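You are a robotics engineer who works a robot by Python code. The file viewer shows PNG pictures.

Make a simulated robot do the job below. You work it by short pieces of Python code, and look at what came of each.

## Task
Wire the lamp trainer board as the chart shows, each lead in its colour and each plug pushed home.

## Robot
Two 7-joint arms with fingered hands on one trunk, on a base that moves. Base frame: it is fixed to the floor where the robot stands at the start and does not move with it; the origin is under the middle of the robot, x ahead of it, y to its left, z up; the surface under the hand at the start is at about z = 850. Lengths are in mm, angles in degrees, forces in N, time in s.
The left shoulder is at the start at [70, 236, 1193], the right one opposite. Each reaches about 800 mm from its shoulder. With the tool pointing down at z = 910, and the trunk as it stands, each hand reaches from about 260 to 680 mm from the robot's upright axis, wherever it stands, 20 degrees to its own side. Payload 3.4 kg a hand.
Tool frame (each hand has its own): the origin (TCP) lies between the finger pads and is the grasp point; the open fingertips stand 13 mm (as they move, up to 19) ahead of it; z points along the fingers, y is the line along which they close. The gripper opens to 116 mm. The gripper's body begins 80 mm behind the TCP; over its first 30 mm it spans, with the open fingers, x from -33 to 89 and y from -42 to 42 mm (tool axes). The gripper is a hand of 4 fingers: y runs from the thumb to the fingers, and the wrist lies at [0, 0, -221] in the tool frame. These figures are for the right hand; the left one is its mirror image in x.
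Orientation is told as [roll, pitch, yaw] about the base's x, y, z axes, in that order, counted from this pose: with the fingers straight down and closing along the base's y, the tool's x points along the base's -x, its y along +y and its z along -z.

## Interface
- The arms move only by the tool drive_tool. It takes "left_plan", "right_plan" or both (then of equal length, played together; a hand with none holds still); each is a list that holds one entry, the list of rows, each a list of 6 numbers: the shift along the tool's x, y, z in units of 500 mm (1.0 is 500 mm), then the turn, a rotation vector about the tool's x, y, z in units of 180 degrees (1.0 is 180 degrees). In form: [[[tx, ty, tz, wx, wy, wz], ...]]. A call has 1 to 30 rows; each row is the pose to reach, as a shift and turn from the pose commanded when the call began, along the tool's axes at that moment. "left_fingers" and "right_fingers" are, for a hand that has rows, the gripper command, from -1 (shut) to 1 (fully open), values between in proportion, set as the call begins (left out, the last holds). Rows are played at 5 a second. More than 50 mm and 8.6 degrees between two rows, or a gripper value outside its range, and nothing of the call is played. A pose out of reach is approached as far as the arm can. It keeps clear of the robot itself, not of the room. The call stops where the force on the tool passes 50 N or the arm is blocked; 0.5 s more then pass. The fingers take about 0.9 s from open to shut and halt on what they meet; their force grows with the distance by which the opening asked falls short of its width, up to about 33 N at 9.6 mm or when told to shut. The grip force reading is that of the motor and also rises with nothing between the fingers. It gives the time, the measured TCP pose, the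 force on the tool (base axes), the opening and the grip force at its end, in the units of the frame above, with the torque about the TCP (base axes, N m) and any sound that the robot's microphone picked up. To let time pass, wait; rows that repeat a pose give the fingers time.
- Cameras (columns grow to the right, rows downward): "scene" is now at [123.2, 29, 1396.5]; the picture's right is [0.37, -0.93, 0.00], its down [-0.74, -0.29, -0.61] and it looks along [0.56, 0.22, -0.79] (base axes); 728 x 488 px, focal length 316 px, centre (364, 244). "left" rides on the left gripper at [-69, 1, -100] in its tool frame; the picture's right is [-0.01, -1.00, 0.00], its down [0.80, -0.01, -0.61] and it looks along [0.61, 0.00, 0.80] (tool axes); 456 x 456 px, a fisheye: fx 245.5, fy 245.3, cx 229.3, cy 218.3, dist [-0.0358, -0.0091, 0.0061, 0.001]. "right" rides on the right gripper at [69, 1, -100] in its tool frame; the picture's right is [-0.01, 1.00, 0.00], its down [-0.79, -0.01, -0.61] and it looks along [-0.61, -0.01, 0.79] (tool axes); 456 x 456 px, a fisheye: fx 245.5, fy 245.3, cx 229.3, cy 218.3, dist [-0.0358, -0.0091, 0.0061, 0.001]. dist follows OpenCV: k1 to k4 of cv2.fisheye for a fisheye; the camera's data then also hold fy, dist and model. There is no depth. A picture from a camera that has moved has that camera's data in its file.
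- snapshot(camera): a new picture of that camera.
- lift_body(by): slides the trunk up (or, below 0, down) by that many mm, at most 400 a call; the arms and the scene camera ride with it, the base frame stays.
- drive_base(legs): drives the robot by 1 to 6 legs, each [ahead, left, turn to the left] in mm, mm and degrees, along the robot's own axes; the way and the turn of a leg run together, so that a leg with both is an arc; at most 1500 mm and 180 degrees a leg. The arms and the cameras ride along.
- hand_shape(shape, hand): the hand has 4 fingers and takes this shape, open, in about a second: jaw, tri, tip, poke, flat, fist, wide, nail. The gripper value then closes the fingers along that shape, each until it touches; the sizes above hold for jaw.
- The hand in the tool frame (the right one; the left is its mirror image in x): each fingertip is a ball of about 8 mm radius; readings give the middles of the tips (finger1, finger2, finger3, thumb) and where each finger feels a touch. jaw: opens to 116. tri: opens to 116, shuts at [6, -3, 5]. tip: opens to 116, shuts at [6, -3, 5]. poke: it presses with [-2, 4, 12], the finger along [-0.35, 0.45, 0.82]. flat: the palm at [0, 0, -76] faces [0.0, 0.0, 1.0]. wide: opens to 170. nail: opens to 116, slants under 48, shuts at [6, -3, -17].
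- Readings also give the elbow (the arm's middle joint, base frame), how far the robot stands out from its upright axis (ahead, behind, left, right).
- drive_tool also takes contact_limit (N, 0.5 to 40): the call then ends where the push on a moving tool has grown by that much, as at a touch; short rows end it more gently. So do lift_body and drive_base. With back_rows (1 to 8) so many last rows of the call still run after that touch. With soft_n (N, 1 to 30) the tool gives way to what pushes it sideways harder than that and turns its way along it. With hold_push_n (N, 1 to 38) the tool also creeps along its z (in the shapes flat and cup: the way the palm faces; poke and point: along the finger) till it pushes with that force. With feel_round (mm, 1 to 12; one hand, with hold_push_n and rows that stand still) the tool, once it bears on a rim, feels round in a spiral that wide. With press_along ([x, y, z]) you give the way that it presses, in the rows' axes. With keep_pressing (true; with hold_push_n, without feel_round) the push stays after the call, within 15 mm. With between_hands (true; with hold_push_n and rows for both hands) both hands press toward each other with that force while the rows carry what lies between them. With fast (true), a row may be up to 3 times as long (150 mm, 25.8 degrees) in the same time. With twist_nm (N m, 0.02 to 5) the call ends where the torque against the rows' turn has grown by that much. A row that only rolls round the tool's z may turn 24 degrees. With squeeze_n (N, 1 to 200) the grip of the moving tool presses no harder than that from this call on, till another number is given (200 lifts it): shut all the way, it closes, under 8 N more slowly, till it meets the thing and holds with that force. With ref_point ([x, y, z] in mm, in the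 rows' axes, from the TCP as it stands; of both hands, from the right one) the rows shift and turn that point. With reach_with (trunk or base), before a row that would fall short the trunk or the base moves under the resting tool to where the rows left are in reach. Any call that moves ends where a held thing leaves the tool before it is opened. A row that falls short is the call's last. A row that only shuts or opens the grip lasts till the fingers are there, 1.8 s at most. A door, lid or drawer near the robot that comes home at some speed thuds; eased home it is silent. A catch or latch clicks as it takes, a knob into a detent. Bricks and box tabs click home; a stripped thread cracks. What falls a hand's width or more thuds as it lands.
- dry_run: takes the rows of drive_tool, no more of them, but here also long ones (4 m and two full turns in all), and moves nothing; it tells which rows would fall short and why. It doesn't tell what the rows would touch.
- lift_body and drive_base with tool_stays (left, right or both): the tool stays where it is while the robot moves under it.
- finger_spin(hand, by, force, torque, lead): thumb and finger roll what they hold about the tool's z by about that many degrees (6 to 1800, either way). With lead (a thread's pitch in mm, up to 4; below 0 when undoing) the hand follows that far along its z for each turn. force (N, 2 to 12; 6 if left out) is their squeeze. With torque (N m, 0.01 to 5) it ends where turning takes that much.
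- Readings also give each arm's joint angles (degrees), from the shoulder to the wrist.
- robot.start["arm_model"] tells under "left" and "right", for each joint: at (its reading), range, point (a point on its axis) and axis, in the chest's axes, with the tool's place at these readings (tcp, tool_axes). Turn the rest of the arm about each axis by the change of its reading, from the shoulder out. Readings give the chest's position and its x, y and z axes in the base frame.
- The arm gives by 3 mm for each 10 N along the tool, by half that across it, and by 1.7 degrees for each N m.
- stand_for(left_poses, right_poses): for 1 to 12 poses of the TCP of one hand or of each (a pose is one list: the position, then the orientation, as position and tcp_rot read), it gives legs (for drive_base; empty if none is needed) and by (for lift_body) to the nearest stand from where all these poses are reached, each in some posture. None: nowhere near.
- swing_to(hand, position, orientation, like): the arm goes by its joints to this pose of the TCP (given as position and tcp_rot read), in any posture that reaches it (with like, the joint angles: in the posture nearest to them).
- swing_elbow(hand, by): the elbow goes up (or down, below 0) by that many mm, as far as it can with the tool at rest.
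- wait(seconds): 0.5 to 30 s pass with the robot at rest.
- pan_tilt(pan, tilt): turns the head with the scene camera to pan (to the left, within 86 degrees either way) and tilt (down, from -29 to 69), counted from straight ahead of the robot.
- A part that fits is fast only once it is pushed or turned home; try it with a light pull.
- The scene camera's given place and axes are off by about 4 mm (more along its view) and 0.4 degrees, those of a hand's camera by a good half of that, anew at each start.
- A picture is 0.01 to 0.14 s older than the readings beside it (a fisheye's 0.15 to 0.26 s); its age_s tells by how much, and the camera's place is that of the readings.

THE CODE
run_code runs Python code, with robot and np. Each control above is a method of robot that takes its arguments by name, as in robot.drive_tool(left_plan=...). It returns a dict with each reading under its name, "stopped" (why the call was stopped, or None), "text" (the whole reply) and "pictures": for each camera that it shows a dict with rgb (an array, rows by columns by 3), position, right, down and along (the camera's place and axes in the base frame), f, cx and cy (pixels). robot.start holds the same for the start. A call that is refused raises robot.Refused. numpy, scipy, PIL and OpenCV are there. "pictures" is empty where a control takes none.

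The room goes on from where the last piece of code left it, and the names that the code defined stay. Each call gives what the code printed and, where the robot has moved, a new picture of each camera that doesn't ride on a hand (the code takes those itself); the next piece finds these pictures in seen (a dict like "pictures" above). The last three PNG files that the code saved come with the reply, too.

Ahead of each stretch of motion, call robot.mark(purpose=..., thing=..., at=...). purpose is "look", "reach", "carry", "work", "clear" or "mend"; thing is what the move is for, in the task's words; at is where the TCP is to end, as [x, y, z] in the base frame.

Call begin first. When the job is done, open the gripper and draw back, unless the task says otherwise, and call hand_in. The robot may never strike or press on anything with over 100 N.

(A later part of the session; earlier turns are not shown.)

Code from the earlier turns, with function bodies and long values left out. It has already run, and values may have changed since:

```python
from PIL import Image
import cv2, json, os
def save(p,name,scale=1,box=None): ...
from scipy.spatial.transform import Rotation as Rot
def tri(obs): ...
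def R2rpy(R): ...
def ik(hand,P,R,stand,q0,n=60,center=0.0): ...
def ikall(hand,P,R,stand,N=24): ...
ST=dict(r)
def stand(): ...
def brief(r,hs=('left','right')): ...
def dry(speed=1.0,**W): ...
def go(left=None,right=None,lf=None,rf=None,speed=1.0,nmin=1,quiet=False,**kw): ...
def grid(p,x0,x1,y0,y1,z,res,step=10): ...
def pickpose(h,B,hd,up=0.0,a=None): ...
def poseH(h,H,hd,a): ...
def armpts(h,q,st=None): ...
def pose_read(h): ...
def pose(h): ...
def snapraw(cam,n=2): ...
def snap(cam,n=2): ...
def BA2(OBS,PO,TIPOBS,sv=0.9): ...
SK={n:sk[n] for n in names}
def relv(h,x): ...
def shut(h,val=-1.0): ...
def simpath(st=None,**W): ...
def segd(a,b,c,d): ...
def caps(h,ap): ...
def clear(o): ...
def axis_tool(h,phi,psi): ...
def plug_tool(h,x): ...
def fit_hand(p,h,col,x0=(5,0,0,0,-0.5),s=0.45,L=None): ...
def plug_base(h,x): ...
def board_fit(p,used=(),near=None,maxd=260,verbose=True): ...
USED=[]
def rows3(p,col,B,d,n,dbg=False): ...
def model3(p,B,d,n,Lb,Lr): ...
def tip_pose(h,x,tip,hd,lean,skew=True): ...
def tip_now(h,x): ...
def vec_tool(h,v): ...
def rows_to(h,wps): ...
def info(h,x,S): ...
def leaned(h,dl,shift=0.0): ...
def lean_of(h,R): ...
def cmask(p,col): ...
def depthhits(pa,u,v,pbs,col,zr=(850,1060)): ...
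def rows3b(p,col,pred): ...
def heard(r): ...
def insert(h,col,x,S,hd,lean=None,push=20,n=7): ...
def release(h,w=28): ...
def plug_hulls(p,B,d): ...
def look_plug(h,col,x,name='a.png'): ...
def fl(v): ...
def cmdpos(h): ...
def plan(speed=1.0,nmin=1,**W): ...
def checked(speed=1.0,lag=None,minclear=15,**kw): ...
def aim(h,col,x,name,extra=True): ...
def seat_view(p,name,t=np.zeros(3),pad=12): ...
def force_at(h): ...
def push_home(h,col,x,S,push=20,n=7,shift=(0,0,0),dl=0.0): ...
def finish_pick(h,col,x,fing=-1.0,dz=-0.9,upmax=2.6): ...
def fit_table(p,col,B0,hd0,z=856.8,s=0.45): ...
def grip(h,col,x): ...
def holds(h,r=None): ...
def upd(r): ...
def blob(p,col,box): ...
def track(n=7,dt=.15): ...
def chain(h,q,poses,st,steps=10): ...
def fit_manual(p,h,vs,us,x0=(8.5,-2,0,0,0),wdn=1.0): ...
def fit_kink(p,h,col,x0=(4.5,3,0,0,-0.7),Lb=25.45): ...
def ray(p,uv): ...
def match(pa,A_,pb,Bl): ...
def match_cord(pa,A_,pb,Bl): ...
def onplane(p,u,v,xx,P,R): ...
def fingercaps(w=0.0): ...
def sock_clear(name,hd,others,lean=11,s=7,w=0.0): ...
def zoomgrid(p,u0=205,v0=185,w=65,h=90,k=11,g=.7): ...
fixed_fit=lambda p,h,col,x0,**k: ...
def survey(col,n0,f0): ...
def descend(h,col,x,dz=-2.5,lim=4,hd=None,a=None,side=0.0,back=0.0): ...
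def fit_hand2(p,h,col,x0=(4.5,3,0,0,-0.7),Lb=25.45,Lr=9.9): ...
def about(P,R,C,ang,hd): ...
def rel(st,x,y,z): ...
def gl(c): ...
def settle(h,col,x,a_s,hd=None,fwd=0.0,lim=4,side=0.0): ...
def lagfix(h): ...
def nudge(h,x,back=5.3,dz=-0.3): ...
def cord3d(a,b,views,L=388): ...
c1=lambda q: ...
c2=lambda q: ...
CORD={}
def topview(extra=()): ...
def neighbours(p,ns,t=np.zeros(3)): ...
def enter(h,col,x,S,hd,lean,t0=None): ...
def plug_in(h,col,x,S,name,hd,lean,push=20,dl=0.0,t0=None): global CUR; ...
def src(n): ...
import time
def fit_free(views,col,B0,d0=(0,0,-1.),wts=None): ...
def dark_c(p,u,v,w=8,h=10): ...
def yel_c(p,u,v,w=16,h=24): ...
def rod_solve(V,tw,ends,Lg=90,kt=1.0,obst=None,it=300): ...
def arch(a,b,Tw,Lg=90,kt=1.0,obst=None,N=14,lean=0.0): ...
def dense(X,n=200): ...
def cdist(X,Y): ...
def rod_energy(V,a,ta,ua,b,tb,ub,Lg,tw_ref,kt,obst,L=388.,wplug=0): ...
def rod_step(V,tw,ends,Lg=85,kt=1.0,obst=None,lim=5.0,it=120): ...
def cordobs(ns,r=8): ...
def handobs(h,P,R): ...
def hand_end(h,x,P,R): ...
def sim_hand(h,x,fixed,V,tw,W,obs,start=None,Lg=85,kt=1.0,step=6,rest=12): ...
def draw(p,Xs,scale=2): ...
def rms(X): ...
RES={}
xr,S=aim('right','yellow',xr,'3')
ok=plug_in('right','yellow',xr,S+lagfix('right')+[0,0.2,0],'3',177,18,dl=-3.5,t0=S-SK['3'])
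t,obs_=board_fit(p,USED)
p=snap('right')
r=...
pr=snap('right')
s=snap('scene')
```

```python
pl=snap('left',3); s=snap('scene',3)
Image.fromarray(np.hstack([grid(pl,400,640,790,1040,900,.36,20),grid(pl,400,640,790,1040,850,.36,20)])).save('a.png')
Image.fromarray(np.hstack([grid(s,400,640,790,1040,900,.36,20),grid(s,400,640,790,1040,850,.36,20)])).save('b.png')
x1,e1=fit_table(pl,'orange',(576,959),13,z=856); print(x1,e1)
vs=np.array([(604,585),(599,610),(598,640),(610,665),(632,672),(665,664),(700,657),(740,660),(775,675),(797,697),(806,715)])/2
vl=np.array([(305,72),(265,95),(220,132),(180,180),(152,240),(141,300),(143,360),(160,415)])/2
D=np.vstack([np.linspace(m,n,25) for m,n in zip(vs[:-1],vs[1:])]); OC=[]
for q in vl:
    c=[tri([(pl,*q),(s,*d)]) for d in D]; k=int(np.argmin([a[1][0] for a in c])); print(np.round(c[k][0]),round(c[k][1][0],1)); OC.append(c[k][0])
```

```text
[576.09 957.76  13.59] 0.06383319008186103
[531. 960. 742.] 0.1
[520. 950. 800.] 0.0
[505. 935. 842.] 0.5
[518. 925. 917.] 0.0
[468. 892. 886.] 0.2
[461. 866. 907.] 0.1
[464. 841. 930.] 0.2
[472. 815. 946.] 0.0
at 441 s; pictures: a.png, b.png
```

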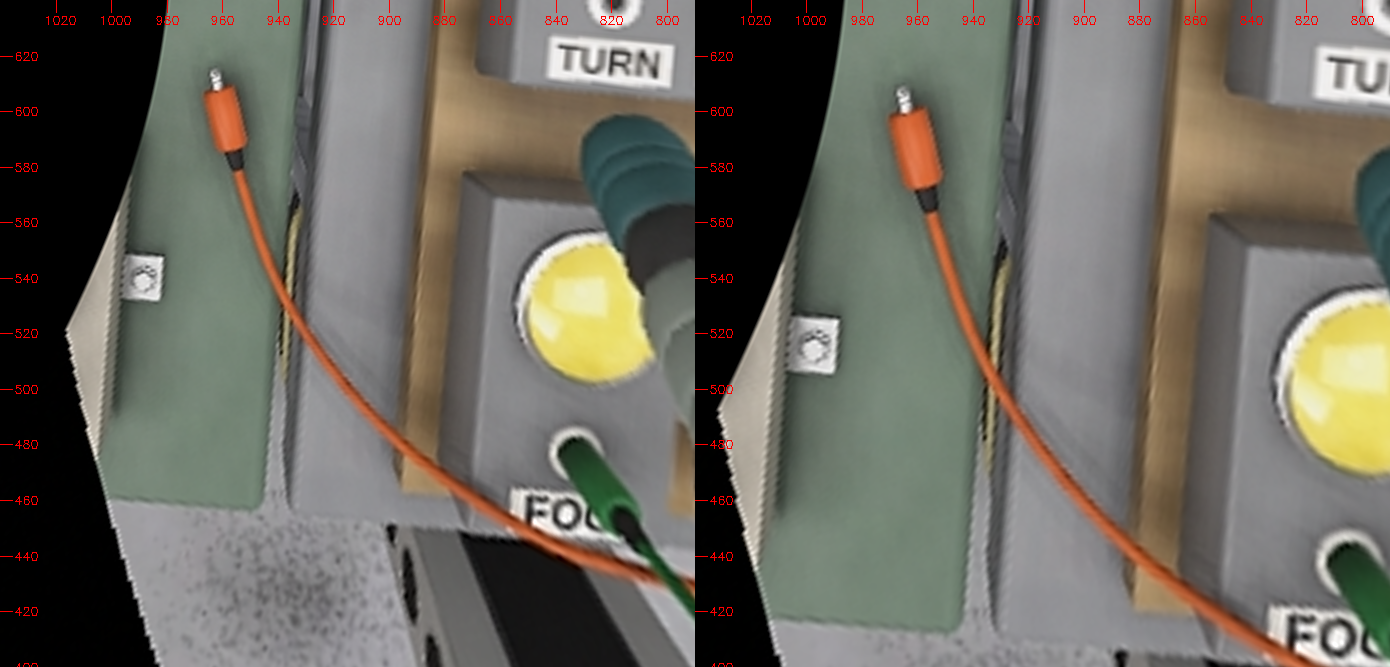

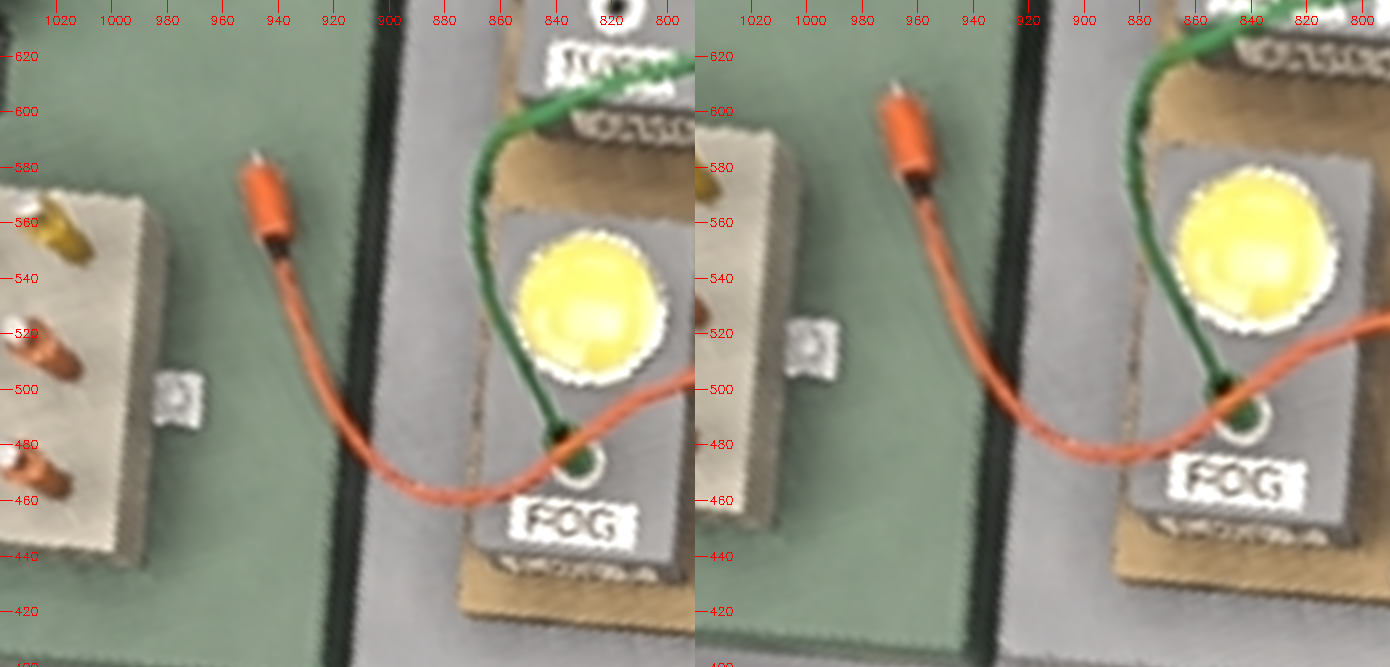

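```python
xo=np.array([576.0,958.3,13.5])
st=stand()
WL=[poseH('left',(620,930,1010),55,28),poseH('left',(598,962,935),22,66),pickpose('left',xo,18,26)]
for dx,dz in ((0,0),(-60,0),(0,-150),(-60,-150),(-100,0)):
    print('---',dx,dz)
    q=chain('left',np.array(ST['left_joint angles'],float),[('a',WL[0]),('b',WL[1]),('c',WL[2]),('pick',pickpose('left',xo,18,0)),('up',poseH('left',(560,930,1030),30,45)),('over',poseH('left',(560,830,1140),60,0)),('LT',poseH('left',(638,818,920),70,-15))],(st[0]+dx,st[1],st[2],st[3]+dz))
dry(left=WL+[pickpose('left',xo,18,0)])
```

```text
--- 0 0
  a        err 0.0 (max 0.0) margin 31 (min 31) [  84.   54. -108.  109. -126.   84.   32.] elbow [ 408. 1091. 1328.]
  b        err 43.3 (max 43.3) margin 0 (min 0) [  84.   31. -147.  109. -164.   92.   59.] elbow [ 459. 1013. 1307.]
  c        err 64.9 (max 64.9) margin 0 (min 0) [  71.   21. -147.   95. -164.   98.   66.] elbow [ 456.  969. 1246.]
  pick     err 65.4 (max 65.4) margin 0 (min 0) [  66.   19. -147.   88. -164.   96.   67.] elbow [ 449.  959. 1226.]
  up       err 0.0 (max 58.6) margin 7 (min 0) [  96.   61. -132.  136. -157.   86.   35.] elbow [ 379. 1118. 1351.]
  over     err 0.0 (max 0.0) margin 26 (min 8) [ 96.  56. -94. 115. -87.  89.  32.] elbow [ 400. 1100. 1370.]
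  LT       err 0.0 (max 0.0) margin 51 (min 29) [ 64.  40. -91.  71. -88.  64.  11.] elbow [ 428. 1039. 1256.]
--- -60 0
  a        err 0.0 (max 0.0) margin 36 (min 32) [  85.   46. -107.   93. -122.   79.   25.] elbow [ 372. 1063. 1328.]
  b        err 33.9 (max 33.9) margin 0 (min 0) [  87.   30. -147.  100. -164.   81.   56.] elbow [ 402. 1009. 1316.]
  c        err 57.6 (max 57.6) margin 0 (min 0) [  73.   21. -147.   87. -164.   87.   62.] elbow [ 401.  967. 1257.]
  pick     err 58.1 (max 58.1) margin 0 (min 0) [  68.   18. -147.   79. -164.   85.   63.] elbow [ 395.  955. 1235.]
  up       err 0.0 (max 51.0) margin 13 (min 0) [  94.   57. -125.  124. -151.   80.   29.] elbow [ 335. 1106. 1349.]
  over     err 0.0 (max 0.0) margin 26 (min 20) [ 95.  49. -95.  99. -87.  89.  23.] elbow [ 365. 1073. 1371.]
  LT       err 0.0 (max 0.0) margin 42 (min 29) [ 66.  25. -89.  44. -82.  68.  -3.] elbow [ 396.  975. 1250.]
--- 0 -150
  a        err 0.0 (max 0.0) margin 18 (min 18) [ 106.   57. -105.  115. -108.   97.   25.] elbow [ 392. 1104. 1244.]
  b        err 28.0 (max 28.0) margin 0 (min 0) [ 112.   53. -147.  137. -164.   93.   40.] elbow [ 398. 1098. 1248.]
  c        err 56.2 (max 56.2) margin 0 (min 0) [  97.   37. -147.  129. -164.  105.   55.] elbow [ 452. 1035. 1209.]
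  pick     err 58.5 (max 58.5) margin 0 (min 0) [  92.   33. -147.  124. -164.  105.   58.] elbow [ 459. 1022. 1190.]
  up       err 17.4 (max 50.0) margin 0 (min 0) [ 147.   53. -147.  141. -116.   80.   27.] elbow [ 343. 1100. 1340.]
  over     err 0.0 (max 0.0) margin 15 (min 1) [ 122.   51. -100.  106.  -66.  100.   28.] elbow [ 390. 1085. 1303.]
  LT       err 0.0 (max 0.0) margin 41 (min 18) [ 86.  48. -97.  88. -78.  74.  20.] elbow [ 426. 1072. 1188.]
--- -60 -150
  a        err 0.0 (max 0.0) margin 23 (min 23) [ 104.   49. -106.   99. -108.   92.   18.] elbow [ 359. 1076. 1247.]
  b        err 17.8 (max 17.8) margin 0 (min 0) [ 113.   50. -147.  127. -163.   82.   39.] elbow [ 346. 1089. 1255.]
  c        err 49.2 (max 49.2) margin 0 (min 0) [ 101.   37. -147.  120. -163.   93.   51.] elbow [ 390. 1037. 1224.]
  pick     err 51.7 (max 51.7) margin 0 (min 0) [  96.   34. -147.  115. -163.   93.   53.] elbow [ 398. 1023. 1206.]
  up       err 0.0 (max 42.4) margin 11 (min 0) [ 106.   66. -107.  133. -131.   92.   11.] elbow [ 300. 1129. 1235.]
  over     err 0.0 (max 0.0) margin 15 (min 14) [118.  44. -99.  90. -70. 100.  20.] elbow [ 357. 1056. 1302.]
  LT       err 0.0 (max 0.0) margin 37 (min 18) [ 86.  37. -96.  66. -74.  78.   9.] elbow [ 396. 1026. 1184.]
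--- -100 0
  a        err 0.0 (max 0.0) margin 38 (min 32) [  85.   40. -107.   81. -119.   77.   19.] elbow [ 348. 1038. 1326.]
  b        err 27.1 (max 27.1) margin 0 (min 0) [  87.   29. -147.   93. -164.   74.   54.] elbow [ 365. 1003. 1317.]
  c        err 52.1 (max 52.1) margin 0 (min 0) [  74.   20. -147.   80. -164.   80.   60.] elbow [ 363.  962. 1260.]
  pick     err 52.5 (max 52.5) margin 0 (min 0) [  69.   17. -147.   72. -164.   78.   61.] elbow [ 356.  950. 1236.]
  up       err 0.0 (max 45.2) margin 15 (min 0) [  92.   54. -121.  116. -149.   77.   25.] elbow [ 306. 1095. 1346.]
  over     err 0.0 (max 0.0) margin 26 (min 23) [ 95.  43. -94.  87. -86.  89.  17.] elbow [ 342. 1050. 1370.]
  LT       err 11.6 (max 11.6) margin 21 (min 21) [ 67.  14. -88.  23. -80.  69. -13.] elbow [ 367.  923. 1251.]
15 left hand would fall short: row 11, 12, 13, 14, 15 (row 11: joint 3, 5 at its end (1 is at the shoulder); short by 8.0 mm and 4.0 degrees; another posture of the arm reaches the last pose; with reach_with the robot looks for a place from which the rows are in reach)
left fingertips at the last pose, as now bent (base frame): [[584.0, 982.0, 895.0], [574.0, 979.0, 858.0], [587.0, 939.0, 858.0], [596.0, 942.0, 894.0]]
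at 441 s; pictures: scene
```

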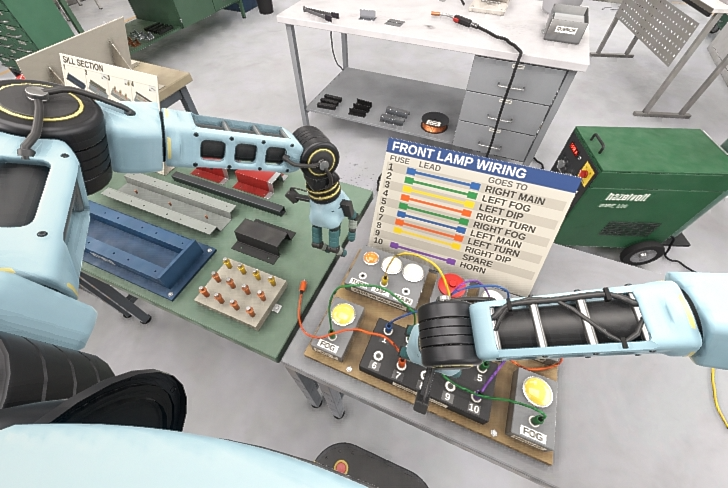

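```python
PK=pickpose('left',xo,18,0)
for dx,dy,dh,dz in ((0,0,0,0),(0,0,0,-150),(-80,0,0,-200)):
    s2=(st[0]+dx,st[1]+dy,st[2]+dh,st[3]+dz); print('=====',dx,dy,dh,dz)
    for sol in ikall('left',*PK,s2,N=30)[:3]:
        print('sol',np.round(sol[0]),round(sol[2]),np.round(sol[3]))
        chain('left',sol[0],[('up',poseH('left',(560,930,1030),30,45)),('over',poseH('left',(570,830,1140),55,5)),('abv',poseH('left',(650,830,1020),60,-10)),('LT',poseH('left',(638,818,920),60,-15))],s2)
```

```text
===== 0 0 0 0
sol [ -1.  45. -58.  91. 120.  66.  33.] 44 [ 235. 1073. 1142.]
  up       err 0.0 (max 0.0) margin 5 (min 4) [-15.  19. -12. 136. 159.  88. -40.] elbow [ 178.  984. 1095.]
  over     err 71.1 (max 71.1) margin 0 (min 0) [ 13. -23.  -3. 124. 143. 115. -50.] elbow [ 292.  786. 1116.]
  abv      err 0.0 (max 143.0) margin 0 (min 0) [ 41. -23.  30.  80. 150. 114. -48.] elbow [ 393.  795. 1175.]
  LT       err 0.0 (max 0.0) margin 0 (min 0) [ 38. -23.  40.  67. 150. 100. -49.] elbow [ 385.  799. 1165.]
sol [  18.   49.  -85.   91.  -49.  -76. -140.] 32 [ 290. 1083. 1165.]
  up       err 0.0 (max 0.0) margin 8 (min 8) [  56.   68.  -90.  136.   15.  -92. -161.] elbow [ 335. 1135. 1282.]
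  over     err 0.0 (max 0.0) margin 21 (min 8) [  94.   53.  -92.  114.   88.  -92. -151.] elbow [ 411. 1090. 1366.]
  abv      err 0.0 (max 0.0) margin 1 (min 1) [  75.   43.  -88.   80.   91.  -78. -171.] elbow [ 434. 1052. 1299.]
  LT       err 115.3 (max 115.3) margin 0 (min 0) [  56.   47.  -76.   72.   81.  -72. -172.] elbow [ 401. 1068. 1245.]
sol [-26.   8.  -6.  91.  83.  28.  22.] 31 [ 122.  939. 1098.]
  up       err 0.0 (max 0.0) margin 8 (min 8) [-18.   1.  -7. 136. 152.  82. -55.] elbow [ 156.  905. 1085.]
  over     err 71.1 (max 71.1) margin 0 (min 0) [ 13. -23.  -3. 124. 143. 115. -50.] elbow [ 292.  786. 1116.]
  abv      err 0.0 (max 143.0) margin 0 (min 0) [ 41. -23.  30.  80. 150. 114. -48.] elbow [ 393.  795. 1175.]
  LT       err 0.0 (max 0.0) margin 0 (min 0) [ 38. -23.  40.  67. 150. 100. -49.] elbow [ 385.  799. 1165.]
===== 0 0 0 -150
sol [-35.  17.  -6. 127. 127.  39. -21.] 17 [ 91. 985. 974.]
  up       err 11.9 (max 19.9) margin 1 (min 1) [ 11. -14.  -5. 143. 138. 110. -82.] elbow [288. 827. 950.]
  over     err 144.3 (max 144.3) margin 0 (min 0) [ 25. -23. -10. 130. 132. 115. -56.] elbow [337. 781. 990.]
  abv      err 290.1 (max 290.1) margin 0 (min 0) [ -5. -18. -19. 137. 147. 115. -64.] elbow [211. 807. 945.]
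  LT       err 40.3 (max 285.2) margin 0 (min 0) [ 49. -23.  36.  73. 147. 115. -48.] elbow [ 418.  796. 1053.]
sol [ -7.  63. -47. 127. 136.  74.  15.] 17 [ 229. 1132. 1059.]
  up       err 11.9 (max 19.9) margin 1 (min 1) [ 11. -13.  -6. 143. 139. 111. -82.] elbow [289. 832. 949.]
  over     err 144.3 (max 144.3) margin 0 (min 0) [ 25. -23. -10. 130. 132. 115. -56.] elbow [337. 781. 990.]
  abv      err 290.1 (max 290.1) margin 0 (min 0) [ -5. -18. -19. 137. 147. 115. -64.] elbow [211. 807. 945.]
  LT       err 40.3 (max 285.2) margin 0 (min 0) [ 49. -23.  36.  73. 147. 115. -48.] elbow [ 418.  796. 1053.]
sol [ 32.  69. -89. 127. 143.  84.  26.] 17 [ 293. 1141. 1100.]
  up       err 11.9 (max 19.9) margin 1 (min 1) [ 11. -12.  -6. 143. 139. 111. -81.] elbow [289. 834. 948.]
  over     err 144.3 (max 144.3) margin 0 (min 0) [ 25. -23. -10. 130. 132. 115. -56.] elbow [337. 781. 990.]
  abv      err 290.1 (max 290.1) margin 0 (min 0) [ -5. -18. -19. 137. 147. 115. -64.] elbow [211. 807. 945.]
  LT       err 40.3 (max 285.2) margin 0 (min 0) [ 49. -23.  36.  73. 147. 115. -48.] elbow [ 418.  796. 1053.]
===== -80 0 0 -200
sol [-17.  -1.   3. 123. -30. -38. 120.] 21 [ 81. 899. 884.]
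  up       err 0.0 (max 0.0) margin 2 (min 2) [  30.   -9.   -1.  128.  -35. -113.   99.] elbow [290. 846. 935.]
  over     err 5.5 (max 104.5) margin 0 (min 0) [ 148.   18. -147.   74.  145.  -86.  172.] elbow [ 298.  961. 1366.]
  abv      err 0.0 (max 4.6) margin 0 (min 0) [ 110.   23. -118.   47.  127.  -90.  172.] elbow [ 387.  969. 1232.]
  LT       err 0.0 (max 0.0) margin 0 (min 0) [  99.   27. -115.   52.  125.  -81.  172.] elbow [ 393.  985. 1182.]
sol [-16.  23.  -8. 123. 145.  50. -33.] 19 [  99. 1004.  903.]
  up       err 0.0 (max 0.0) margin 6 (min 6) [ 30. -17.   2. 128. 138. 109. -87.] elbow [284. 812. 942.]
  over     err 89.7 (max 99.5) margin 0 (min 0) [110.  -9.  47.  11. 127. 115. -33.] elbow [ 382.  861. 1265.]
  abv      err 18.4 (max 78.1) margin 7 (min 0) [ 98.  -4.  88.  11.  99. 108. -32.] elbow [ 405.  890. 1195.]
  LT       err 24.1 (max 24.1) margin 9 (min 8) [ 87.  -4.  90.  11. 102. 101. -33.] elbow [ 408.  892. 1143.]
sol [  64.   67. -106.  123.  -19.  -80. -156.] 16 [ 262. 1134. 1090.]
  up       err 0.0 (max 0.0) margin 0 (min 0) [ 124.   62. -117.  128.   60.  -89. -172.] elbow [ 280. 1119. 1230.]
  over     err 0.0 (max 0.0) margin 2 (min 0) [ 119.   35.  -96.   76.  106. -108. -170.] elbow [ 352. 1019. 1270.]
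  abv      err 52.1 (max 96.1) margin 0 (min 0) [ 104.   44. -106.   50.  121.  -89. -172.] elbow [ 355. 1054. 1201.]
  LT       err 107.6 (max 167.5) margin 0 (min 0) [ 101.   49. -123.   61.  128.  -74. -172.] elbow [ 341. 1078. 1176.]
at 441 s; pictures: none, as the robot has not moved
```

```python
def chain_q(h,q,poses,st,steps=8):
    P0,R0_,_=armpts(h,q,st); em=0; mm=99
    for (P,R) in poses:
        rv=Rot.from_matrix(R@R0_.T).as_rotvec()
        for u in np.linspace(0,1,steps+1)[1:]:
            q,e,m,el=ik(h,P0+(P-P0)*u,Rot.from_rotvec(rv*u).as_matrix()@R0_,st,q,n=20,center=.05); em=max(em,e); mm=min(mm,m)
        P0,R0_=P,R
    return q,em,mm,e
q0=np.array(ST['left_joint angles'],float)
for dx,dy,dh,dz in ((0,150,0,0),(0,250,0,-150),(0,150,-20,-150),(-100,150,0,-150),(0,0,-30,-150),(-100,100,-20,-150),(-200,0,0,-200),(-200,100,0,-200),(-100,200,-10,-200)):
    s2=(st[0]+dx,st[1]+dy,st[2]+dh,st[3]+dz); q,em,mm,e=chain_q('left',q0,[pose('left')]+WL+[PK],s2); print(dx,dy,dh,dz,np.round(q),round(em,1),round(mm),round(e,1))
print('branch 1')
HOV=pickpose('left',xo,18,26)
q1=ik('left',*PK,st,[18,49,-85,91,-49,-76,-140],center=.05)[0]
for hd in (75,85,95):
    chain('left',q1,[('up',poseH('left',(560,940,1000),35,45)),('over',poseH('left',(570,850,1140),hd-10,5)),('abv',poseH('left',(655,840,1020),hd,-10)),('LT',poseH('left',(638,818,920),hd,-15))],st)
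```

```text
0 150 0 0 [  63.    2. -147.   82. -164.   99.   66.] 18.8 0 18.8
0 250 0 -150 [  90.  -12. -142.  104. -142.  106.   68.] 0.0 5 0.0
0 150 -20 -150 [  86.   37. -147.  131. -164.  115.   69.] 61.9 0 25.8
-100 150 0 -150 [  93.   11. -146.  103. -160.   92.   60.] 0.0 1 0.0
0 0 -30 -150 [ -66.  144.  -17.  144. -159.   96.  101.] 91.6 0 64.3
-100 100 -20 -150 [  91.   44. -147.  118. -164.  104.   61.] 32.6 0 32.6
-200 0 0 -200 [ 103.   33. -147.   96. -164.   67.   45.] 37.3 0 23.1
-200 100 0 -200 [  99.   22. -143.   94. -164.   74.   48.] 42.8 0 0.0
-100 200 -10 -200 [ 102.   15. -146.  114. -150.   99.   62.] 0.0 1 0.0
branch 1
  up       err 0.0 (max 0.0) margin 13 (min 13) [  51.   65.  -89.  131.   12.  -93. -156.] elbow [ 338. 1128. 1266.]
  over     err 0.0 (max 0.0) margin 21 (min 13) [  91.   57.  -89.  115.   87.  -94. -144.] elbow [ 399. 1102. 1359.]
  abv      err 0.0 (max 0.0) margin 15 (min 15) [  74.   47.  -88.   83.   90.  -76. -157.] elbow [ 424. 1066. 1299.]
  LT       err 0.0 (max 0.0) margin 9 (min 9) [  59.   41.  -82.   74.   86.  -66. -163.] elbow [ 417. 1045. 1241.]
  up       err 0.0 (max 0.0) margin 13 (min 13) [  51.   65.  -89.  131.   12.  -93. -156.] elbow [ 338. 1128. 1266.]
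  over     err 0.0 (max 0.0) margin 20 (min 13) [  91.   57.  -89.  115.   88.  -95. -134.] elbow [ 399. 1102. 1358.]
  abv      err 0.0 (max 0.0) margin 27 (min 23) [  74.   49.  -87.   86.   88.  -74. -145.] elbow [ 418. 1074. 1299.]
  LT       err 0.0 (max 0.0) margin 21 (min 21) [  58.   44.  -82.   78.   84.  -63. -151.] elbow [ 409. 1055. 1242.]
  up       err 0.0 (max 0.0) margin 13 (min 13) [  51.   65.  -89.  131.   12.  -93. -156.] elbow [ 338. 1128. 1266.]
  over     err 0.0 (max 0.0) margin 19 (min 13) [  90.   57.  -88.  115.   88.  -96. -124.] elbow [ 399. 1102. 1356.]
  abv      err 0.0 (max 0.0) margin 38 (min 22) [  73.   50.  -87.   89.   86.  -72. -134.] elbow [ 413. 1080. 1299.]
  LT       err 0.0 (max 0.0) margin 34 (min 34) [  57.   46.  -83.   82.   81.  -60. -138.] elbow [ 402. 1064. 1243.]
at 441 s; pictures: none, as the robot has not moved
```

```python
def sweep(h,qa,qb,st,n=16):
    sx=1 if h=='right' else -1; G=np.vstack([dense(CORD[k],60) for k in ('g2','b1')]+[dense(np.array(RES['A',85][-1]),60)])
    for u in np.linspace(0,1,n+1):
        q=qa+(qb-qa)*u; ap=armpts(h,q,st); P,R,pts=ap
        d=min(min(segd(a,b,g,g+[0,0,.1]) for g in G[::3])-r_ for a,b,r_ in caps(h,ap))
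        print('%.2f'%u,'tcp',np.round(P),'cam',np.round(P+R@[sx*80,0,-105]),'wrist',np.round(pts[5]),'cords %.0f'%d)
for H_,hd,a in (((585,962,960),18,68),((590,975,1020),25,55)):
    T_=poseH('left',H_,hd,a); qb=chain_q('left',q1,[T_],st)[0]; print(H_,np.round(qb)); sweep('left',q0,qb,st,10)
```

```text
(585, 962, 960) [  29.   66.  -87.  119.  -34.  -79. -152.]
0.00 tcp [ 632.  867. 1025.] cam [ 640.  960. 1118.] wrist [ 634.  897. 1245.] cords 61
0.10 tcp [ 623.  809. 1007.] cam [ 648.  919. 1077.] wrist [ 615.  894. 1212.] cords 8
0.20 tcp [ 619.  763. 1004.] cam [ 653.  880. 1054.] wrist [ 594.  891. 1182.] cords -32
0.30 tcp [ 622.  733. 1009.] cam [ 656.  854. 1050.] wrist [ 571.  890. 1156.] cords -49
0.40 tcp [ 631.  721. 1018.] cam [ 656.  845. 1056.] wrist [ 547.  889. 1134.] cords -47
0.50 tcp [ 643.  728. 1024.] cam [ 649.  853. 1067.] wrist [ 522.  890. 1114.] cords -42
0.60 tcp [ 653.  754. 1024.] cam [ 634.  872. 1079.] wrist [ 496.  891. 1098.] cords -36
0.70 tcp [ 657.  794. 1018.] cam [ 611.  896. 1088.] wrist [ 470.  892. 1085.] cords -6
0.80 tcp [ 648.  846. 1005.] cam [ 582.  917. 1094.] wrist [ 444.  894. 1075.] cords 4
0.90 tcp [626. 904. 991.] cam [ 551.  932. 1097.] wrist [ 418.  897. 1067.] cords 13
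1.00 tcp [588. 963. 979.] cam [ 523.  942. 1093.] wrist [ 392.  899. 1062.] cords 39
(590, 975, 1020) [  45.   74.  -85.  132.   -3.  -80. -162.]
0.00 tcp [ 632.  867. 1025.] cam [ 640.  960. 1118.] wrist [ 634.  897. 1245.] cords 61
0.10 tcp [ 621.  801. 1023.] cam [ 646.  914. 1087.] wrist [ 615.  894. 1224.] cords 6
0.20 tcp [ 620.  751. 1038.] cam [ 653.  872. 1080.] wrist [ 594.  893. 1206.] cords -24
0.30 tcp [ 630.  722. 1062.] cam [ 660.  847. 1090.] wrist [ 574.  892. 1192.] cords -17
0.40 tcp [ 646.  716. 1086.] cam [ 664.  844. 1109.] wrist [ 553.  892. 1181.] cords 2
0.50 tcp [ 666.  732. 1101.] cam [ 662.  860. 1130.] wrist [ 532.  893. 1173.] cords 19
0.60 tcp [ 681.  766. 1104.] cam [ 651.  887. 1146.] wrist [ 511.  894. 1167.] cords 34
0.70 tcp [ 685.  814. 1095.] cam [ 630.  916. 1159.] wrist [ 491.  896. 1164.] cords 49
0.80 tcp [ 673.  868. 1077.] cam [ 606.  938. 1167.] wrist [ 471.  897. 1162.] cords 54
0.90 tcp [ 643.  925. 1056.] cam [ 582.  953. 1169.] wrist [ 451.  899. 1163.] cords 56
1.00 tcp [ 596.  978. 1038.] cam [ 560.  961. 1164.] wrist [ 432.  901. 1165.] cords 68
at 441 s; pictures: none, as the robot has not moved
```

```python
for Ha,ha,aa,Hb,hb,ab in (((640,1010,1080),60,15,(590,975,1010),20,62),((660,1030,1100),70,5,(600,990,1020),20,60),((640,1000,1130),60,20,(600,975,1040),20,60)):
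    qa=chain_q('left',q0,[poseH('left',Ha,ha,aa)],st)[0]; qb=chain_q('left',q1,[poseH('left',Hb,hb,ab)],st)[0]; print(Ha,np.round(qa),Hb,np.round(qb)); sweep('left',qa,qb,st,8)
```

```text
(640, 1010, 1080) [  91.   67. -100.  100. -106.   83.    9.] (590, 975, 1010) [  37.   75.  -86.  130.  -18.  -77. -159.]
0.00 tcp [ 649. 1025. 1090.] cam [ 674. 1068. 1212.] wrist [ 620.  975. 1303.] cords 190
0.12 tcp [ 644.  929. 1054.] cam [ 687.  995. 1160.] wrist [ 602.  965. 1269.] cords 118
0.25 tcp [ 636.  845. 1054.] cam [ 683.  928. 1145.] wrist [ 580.  955. 1237.] cords 57
0.38 tcp [ 637.  790. 1076.] cam [ 673.  888. 1156.] wrist [ 556.  946. 1210.] cords 24
0.50 tcp [ 650.  772. 1101.] cam [ 658.  882. 1174.] wrist [ 529.  938. 1186.] cords 30
0.62 tcp [ 666.  793. 1112.] cam [ 637.  900. 1184.] wrist [ 501.  930. 1167.] cords 46
0.75 tcp [ 671.  842. 1099.] cam [ 609.  925. 1182.] wrist [ 471.  923. 1151.] cords 56
0.88 tcp [ 650.  908. 1067.] cam [ 576.  945. 1170.] wrist [ 441.  916. 1140.] cords 53
1.00 tcp [ 594.  977. 1029.] cam [ 543.  958. 1149.] wrist [ 411.  910. 1133.] cords 63
(660, 1030, 1100) [ 92.  64. -97.  85. -94.  85.   4.] (600, 990, 1020) [  40.   78.  -84.  130.  -12.  -73. -161.]
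0.00 tcp [ 666. 1047. 1106.] cam [ 690. 1114. 1218.] wrist [ 660. 1029. 1327.] cords 230
0.12 tcp [ 678.  961. 1076.] cam [ 715. 1045. 1171.] wrist [ 641. 1014. 1288.] cords 172
0.25 tcp [ 684.  886. 1074.] cam [ 721.  981. 1158.] wrist [ 618.  999. 1253.] cords 117
0.38 tcp [ 690.  837. 1091.] cam [ 714.  942. 1167.] wrist [ 591.  985. 1223.] cords 88
0.50 tcp [ 698.  822. 1109.] cam [ 696.  932. 1181.] wrist [ 561.  972. 1197.] cords 84
0.62 tcp [ 704.  839. 1115.] cam [ 668.  942. 1190.] wrist [ 529.  959. 1177.] cords 92
0.75 tcp [ 697.  881. 1102.] cam [ 633.  958. 1188.] wrist [ 494.  947. 1163.] cords 93
0.88 tcp [ 666.  935. 1072.] cam [ 595.  969. 1178.] wrist [ 460.  937. 1154.] cords 83
1.00 tcp [ 605.  992. 1039.] cam [ 557.  974. 1161.] wrist [ 425.  926. 1150.] cords 83
(640, 1000, 1130) [  99.   66. -101.  104. -107.   90.   12.] (600, 975, 1040) [  43.   77.  -84.  134.   -9.  -76. -164.]
0.00 tcp [ 648. 1014. 1141.] cam [ 668. 1048. 1267.] wrist [ 610.  948. 1349.] cords 199
0.12 tcp [ 639.  914. 1099.] cam [ 683.  974. 1208.] wrist [ 595.  942. 1314.] cords 120
0.25 tcp [ 627.  825. 1098.] cam [ 679.  903. 1190.] wrist [ 577.  936. 1282.] cords 57
0.38 tcp [ 626.  766. 1124.] cam [ 668.  863. 1203.] wrist [ 555.  931. 1254.] cords 44
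0.50 tcp [ 641.  749. 1155.] cam [ 657.  861. 1224.] wrist [ 532.  927. 1229.] cords 61
0.62 tcp [ 665.  773. 1167.] cam [ 641.  885. 1233.] wrist [ 507.  922. 1209.] cords 78
0.75 tcp [ 678.  829. 1150.] cam [ 617.  917. 1227.] wrist [ 480.  918. 1192.] cords 85
0.88 tcp [ 662.  902. 1107.] cam [ 588.  943. 1209.] wrist [ 453.  915. 1179.] cords 76
1.00 tcp [ 605.  977. 1059.] cam [ 557.  959. 1181.] wrist [ 425.  911. 1170.] cords 78
at 441 s; pictures: none, as the robot has not moved
```

```python
G=np.vstack([dense(CORD[k],30) for k in ('g2','b1')]+[dense(np.array(RES['A',85][-1]),30)])
def segpts(a,b,G): d=b-a; u=np.clip((G-a)@d/(d@d),0,1); return np.linalg.norm(a+u[:,None]*d-G,axis=1).min()
CH=np.array([[737+(z-850)*.455+(y-630)*.085,y,z] for y in (700,780,850) for z in (950,1040,1125)])
def swing_eval(qa,qb,st,n=10):
    Ps=[];dm=999;zl=9999
    for u in np.linspace(0,1,n+1):
        ap=armpts('left',qa+(qb-qa)*u,st); Ps.append(ap[0]); C=caps('left',ap)
        dm=min(dm,min(min(segpts(a,b,G),segpts(a,b,CH))-r_ for a,b,r_ in C)); zl=min(zl,ap[0][2])
    Ps=np.array(Ps); dev=max(segpts(Ps[0],Ps[-1]+1e-3,p_[None]) for p_ in Ps)
    return np.linalg.norm(np.diff(Ps,axis=0),axis=1).sum(),dev,dm,zl
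def cost(v,verbose=False):
    A_=poseH('left',v[:3],v[3],v[4]); B_=poseH('left',v[5:8],v[8],v[9])
    qa,e1,m1,_=ik('left',*A_,st,q0,n=25); qb,e2,m2,_=ik('left',*B_,st,q1,n=25)
    Ls,dev,dm,zl=swing_eval(qa,qb,st); P0,R0_=pose('left')
    ang=lambda a,b:np.degrees(Rot.from_matrix(a@b.T).magnitude())
    L1=max(np.linalg.norm(A_[0]-P0),5.8*ang(A_[1],R0_)); L3=max(np.linalg.norm(B_[0]-HOV[0]),5.8*ang(B_[1],HOV[1]))
    c=L1+Ls+L3+5*max(0,dev-150)+10*max(0,85-dm)+10*max(0,1000-zl)+20*(e1+e2)+10*max(0,12-m1)+10*max(0,10-m2)+1.0*np.abs(qa-qb).max()
    if verbose: print(np.round(v),np.round(qa),np.round(qb),'L',round(L1),round(Ls),round(L3),'dev',round(dev),'clear',round(dm),'zl',round(zl))
    return c
v=np.array([690,1000,1080,40,25,620,985,1020,15,62.]); cb=cost(v); rg=np.random.default_rng(1); t0=time.time()
for it in range(900):
    sg=np.array([20,20,20,8,6,20,20,20,6,5])*(1 if it<500 else .4); w=v+sg*rg.normal(size=10)*(rg.random(10)<.45); c=cost(w)
    if c<cb: v,cb=w,c
cost(v,True); print(time.time()-t0)
```

```text
[ 577. 1030. 1041.   54.  -10.  603. 1104. 1030.  -16.   55.] [ 101.   73. -121.   90.  -76.   74.  -20.] [ 103.  109. -133.  109.  -72.   10. -126.] L 185 83 222 dev 25 clear 184 zl 1022
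6.558019399642944
at 441 s; pictures: none, as the robot has not moved
```

```python
def cost(v,verbose=False):
    A_=poseH('left',v[:3],v[3],v[4]); B_=poseH('left',v[5:8],v[8],v[9])
    qa,e1,m1,_=ik('left',*A_,st,q0,n=25); qb,e2,m2,_=ik('left',*B_,st,q1,n=25)
    Ls,dev,dm,zl=swing_eval(qa,qb,st); P0,R0_=pose('left')
    ang=lambda a,b:np.degrees(Rot.from_matrix(a@b.T).magnitude())
    L1=max(np.linalg.norm(A_[0]-P0),5.8*ang(A_[1],R0_)); L3=max(np.linalg.norm(B_[0]-HOV[0]),5.8*ang(B_[1],HOV[1]))
    c=L1+Ls+L3+5*max(0,dev-140)+10*max(0,95-dm)+10*max(0,1000-zl)+20*(e1+e2)+10*max(0,12-m1)+10*max(0,12-m2)+1.0*np.abs(qa-qb).max()+30*max(0,qb[5]+40)
    if verbose: print(np.round(v),np.round(qa),np.round(qb),'L',round(L1),round(Ls),round(L3),'dev',round(dev),'clear',round(dm),'zl',round(zl),round(c))
    return c
for seed in (1,2,3):
    v=np.array([640,1040,1080,45,5,610,1030,1020,15,62.]); cb=cost(v); rg=np.random.default_rng(seed)
    for it in range(1200):
        sg=np.array([20,20,20,8,6,20,20,20,6,5])*(1 if it<700 else .4); w=v+sg*rg.normal(size=10)*(rg.random(10)<.45); c=cost(w)
        if c<cb: v,cb=w,c
    cost(v,True)
```

```text
[ 523.  995. 1044.  100.  -36.  554. 1015.  992.   -2.   66.] [  97.   98. -121.  105.  -59.   58.    5.] [  24.   93.  -86.  126.  -53.  -50. -137.] L 185 115 124 dev 38 clear 115 zl 1001 565
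[ 561.  974. 1034.   94.  -31.  577. 1016. 1000.   -2.   65.] [  94.   85. -119.   99.  -59.   58.    5.] [  27.   92.  -83.  125.  -47.  -45. -141.] L 145 137 128 dev 63 clear 101 zl 1000 557
[ 608.  968. 1042.   88.  -29.  582. 1014. 1008.   -2.   62.] [  93.   73. -115.   86.  -56.   63.    1.] [  29.   94.  -82.  127.  -39.  -42. -147.] L 122 158 134 dev 65 clear 104 zl 1001 563
at 441 s; pictures: none, as the robot has not moved
```

```python
WL=[poseH('left',(600,978,1048),89,-27)]
WR=[poseH('right',(470,630,1075),177,-10),poseH('right',(470,540,1125),177,-3),poseH('right',(470,380,1130),177,5)]
robot.mark(purpose="mend",thing="loose orange plug on the bench",at=fl(PK[0]))
r=checked(left=WL,right=WR,speed=0.8)
st=stand(); qa=np.array(ST['left_joint angles'],float)
TB=poseH('left',(580,1012,1008),0,63); qb,e,m,el=ik('left',*TB,st,[29,94,-82,127,-39,-42,-147],n=40); print(np.round(qa),np.round(qb),e,m)
print(swing_eval(qa,qb,st)); sweep('left',qa,qb,st,8)
print(R2rpy(TB[1]))
s=snap('scene',3); save(s,'s.png',2); pr=snap('right'); save(pr,'r.png',2)
```

```text
left [600.9, 996.8, 1044.5] [0.1, 27.2, 89.0] F [-0.4, 0.1, 0.0] w 26.7 g 0.1 q [93.0, 76.0, -113.0, 90.0, -60.0, 65.0, 4.0]
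right [455.0, 381.2, 1137.3] [0.5, 5.0, -2.6] F [0.2, -0.2, -0.1] w 20.5 g 0.2 q [104.0, 77.0, -104.0, 131.0, 96.0, -90.0, -37.0]
t 443.3 stopped None chest [130.2, 669.3, 1355.4] ["left joints allow a turn about the tool's z of: [170.0, -170.0]", "right joints allow a turn about the tool's z of: [210.0, -130.0]"]
[  93.   76. -113.   90.  -60.   65.    4.] [  29.   92.  -82.  127.  -39.  -46. -147.] 0.0008147026516720481 16.732691111598385
(np.float64(169.42394798477955), np.float64(76.15398683059152), np.float64(100.17092903532895), np.float64(1013.6948373558338))
0.00 tcp [ 599.  996. 1048.] cam [ 601. 1115. 1104.] wrist [ 600. 1097. 1244.] cords 153
0.12 tcp [ 608.  966. 1029.] cam [ 619. 1088. 1078.] wrist [ 578. 1085. 1214.] cords 129
0.25 tcp [ 616.  945. 1019.] cam [ 630. 1066. 1070.] wrist [ 553. 1073. 1188.] cords 113
0.38 tcp [ 622.  933. 1014.] cam [ 632. 1051. 1074.] wrist [ 526. 1063. 1167.] cords 104
0.50 tcp [ 625.  933. 1014.] cam [ 625. 1042. 1088.] wrist [ 499. 1052. 1151.] cords 101
0.62 tcp [ 624.  942. 1015.] cam [ 607. 1037. 1105.] wrist [ 470. 1042. 1139.] cords 101
0.75 tcp [ 618.  960. 1018.] cam [ 583. 1032. 1123.] wrist [ 442. 1032. 1132.] cords 105
0.88 tcp [ 605.  984. 1022.] cam [ 555. 1023. 1137.] wrist [ 414. 1022. 1128.] cords 112
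1.00 tcp [ 584. 1012. 1027.] cam [ 527. 1012. 1146.] wrist [ 387. 1012. 1128.] cords 123
[  0. -63.   0.]
at 443 s; pictures: scene, s.png, r.png
```

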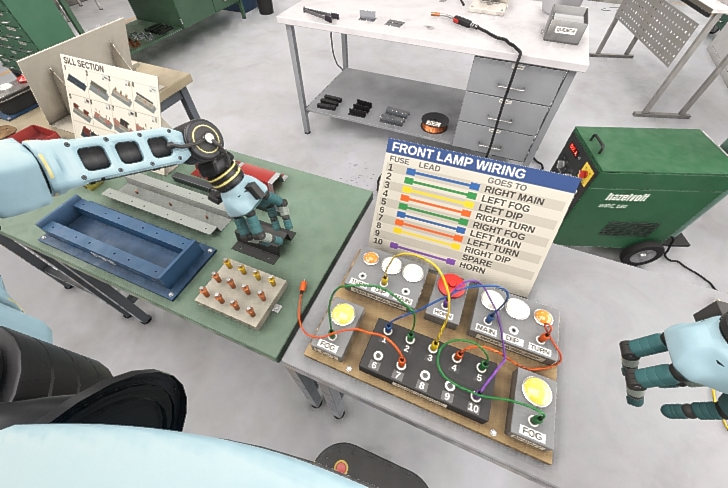

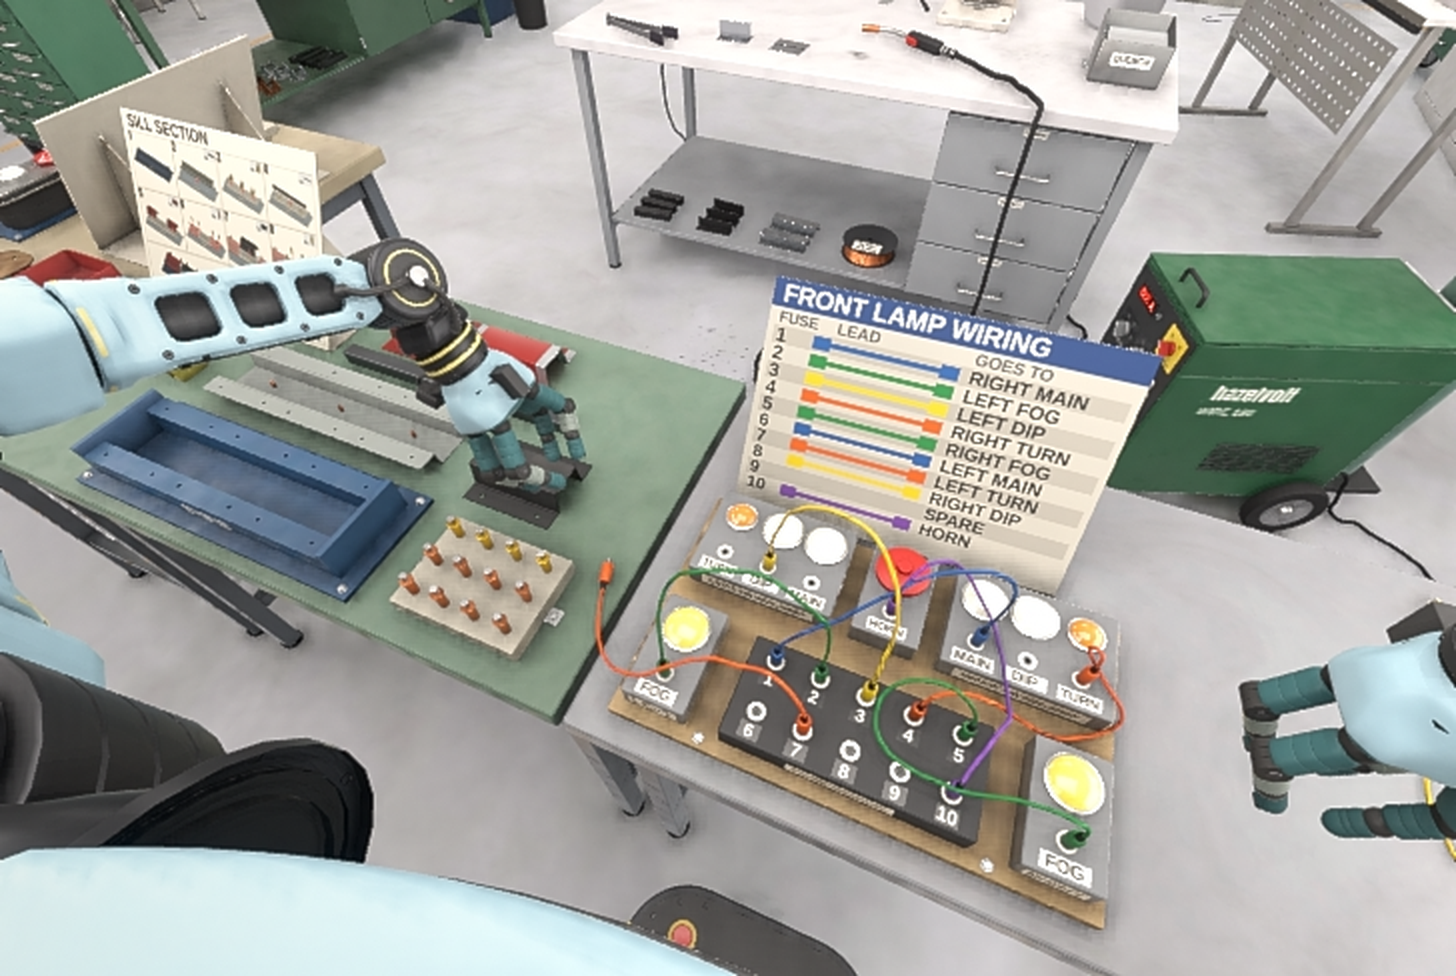

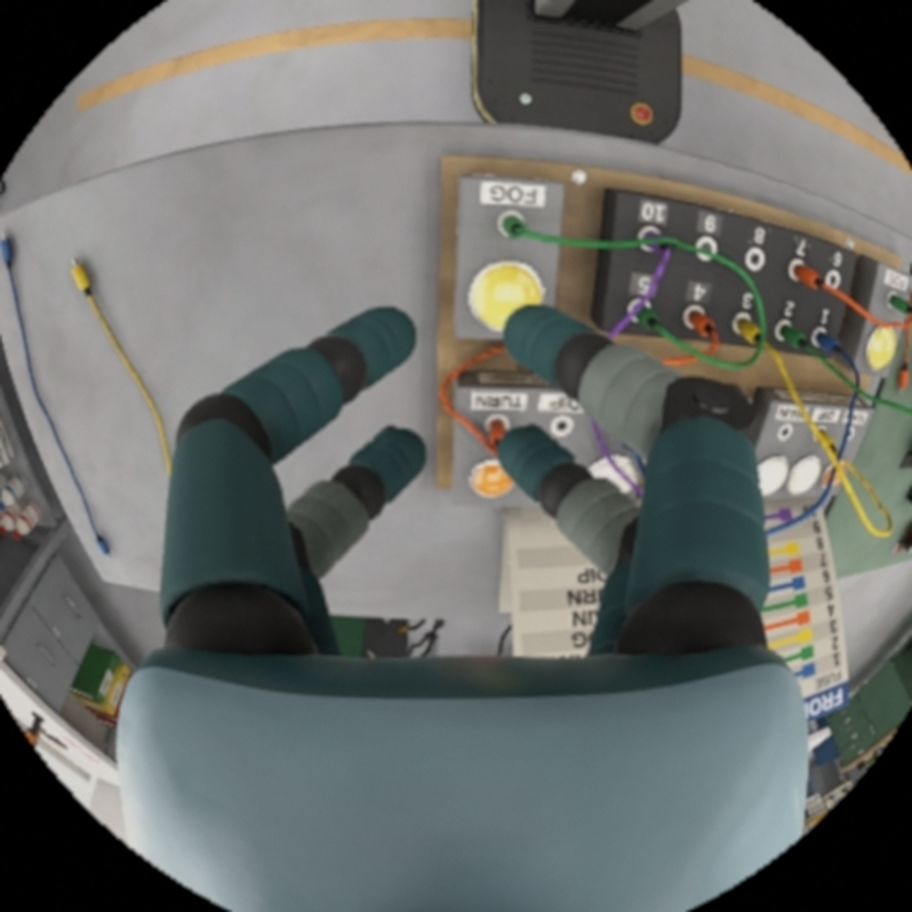

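```python
VIEW={'pr':pr,'s':s}
r=upd(robot.swing_to(hand='left',position=fl(TB[0]),orientation=fl(R2rpy(TB[1])),like=fl(qb))); brief(r,['left'])
WL=[poseH('left',(581,975,945),12,70),pickpose('left',xo,18,26)]
if not r['stopped'] and ST['left_joint angles'][5]<-20:
    simpath(left=WL+[PK]); dry(left=WL+[PK])
s=snap('scene',2); save(s,'s.png',2)
```

```text
left [583.8, 1012.7, 1026.4] [0.0, -62.9, 0.0] F [0.3, 0.4, 0.5] w 26.7 g 0.1 q [56.0, 92.0, -109.0, 128.0, -39.0, -46.0, -148.0]
t 446.1 stopped None chest [130.1, 668.9, 1357.8] []
left max err 0.0 min margin 19 end q [  32.   48. -104.   90.  -41.  -82. -133.] elbow [ 326. 1076. 1182.]
5 every row is in reach
left fingertips at the last pose, as now bent (base frame): [[586.0, 983.0, 895.0], [575.0, 979.0, 859.0], [588.0, 939.0, 859.0], [598.0, 942.0, 894.0]]
at 446 s; pictures: scene, s.png
```

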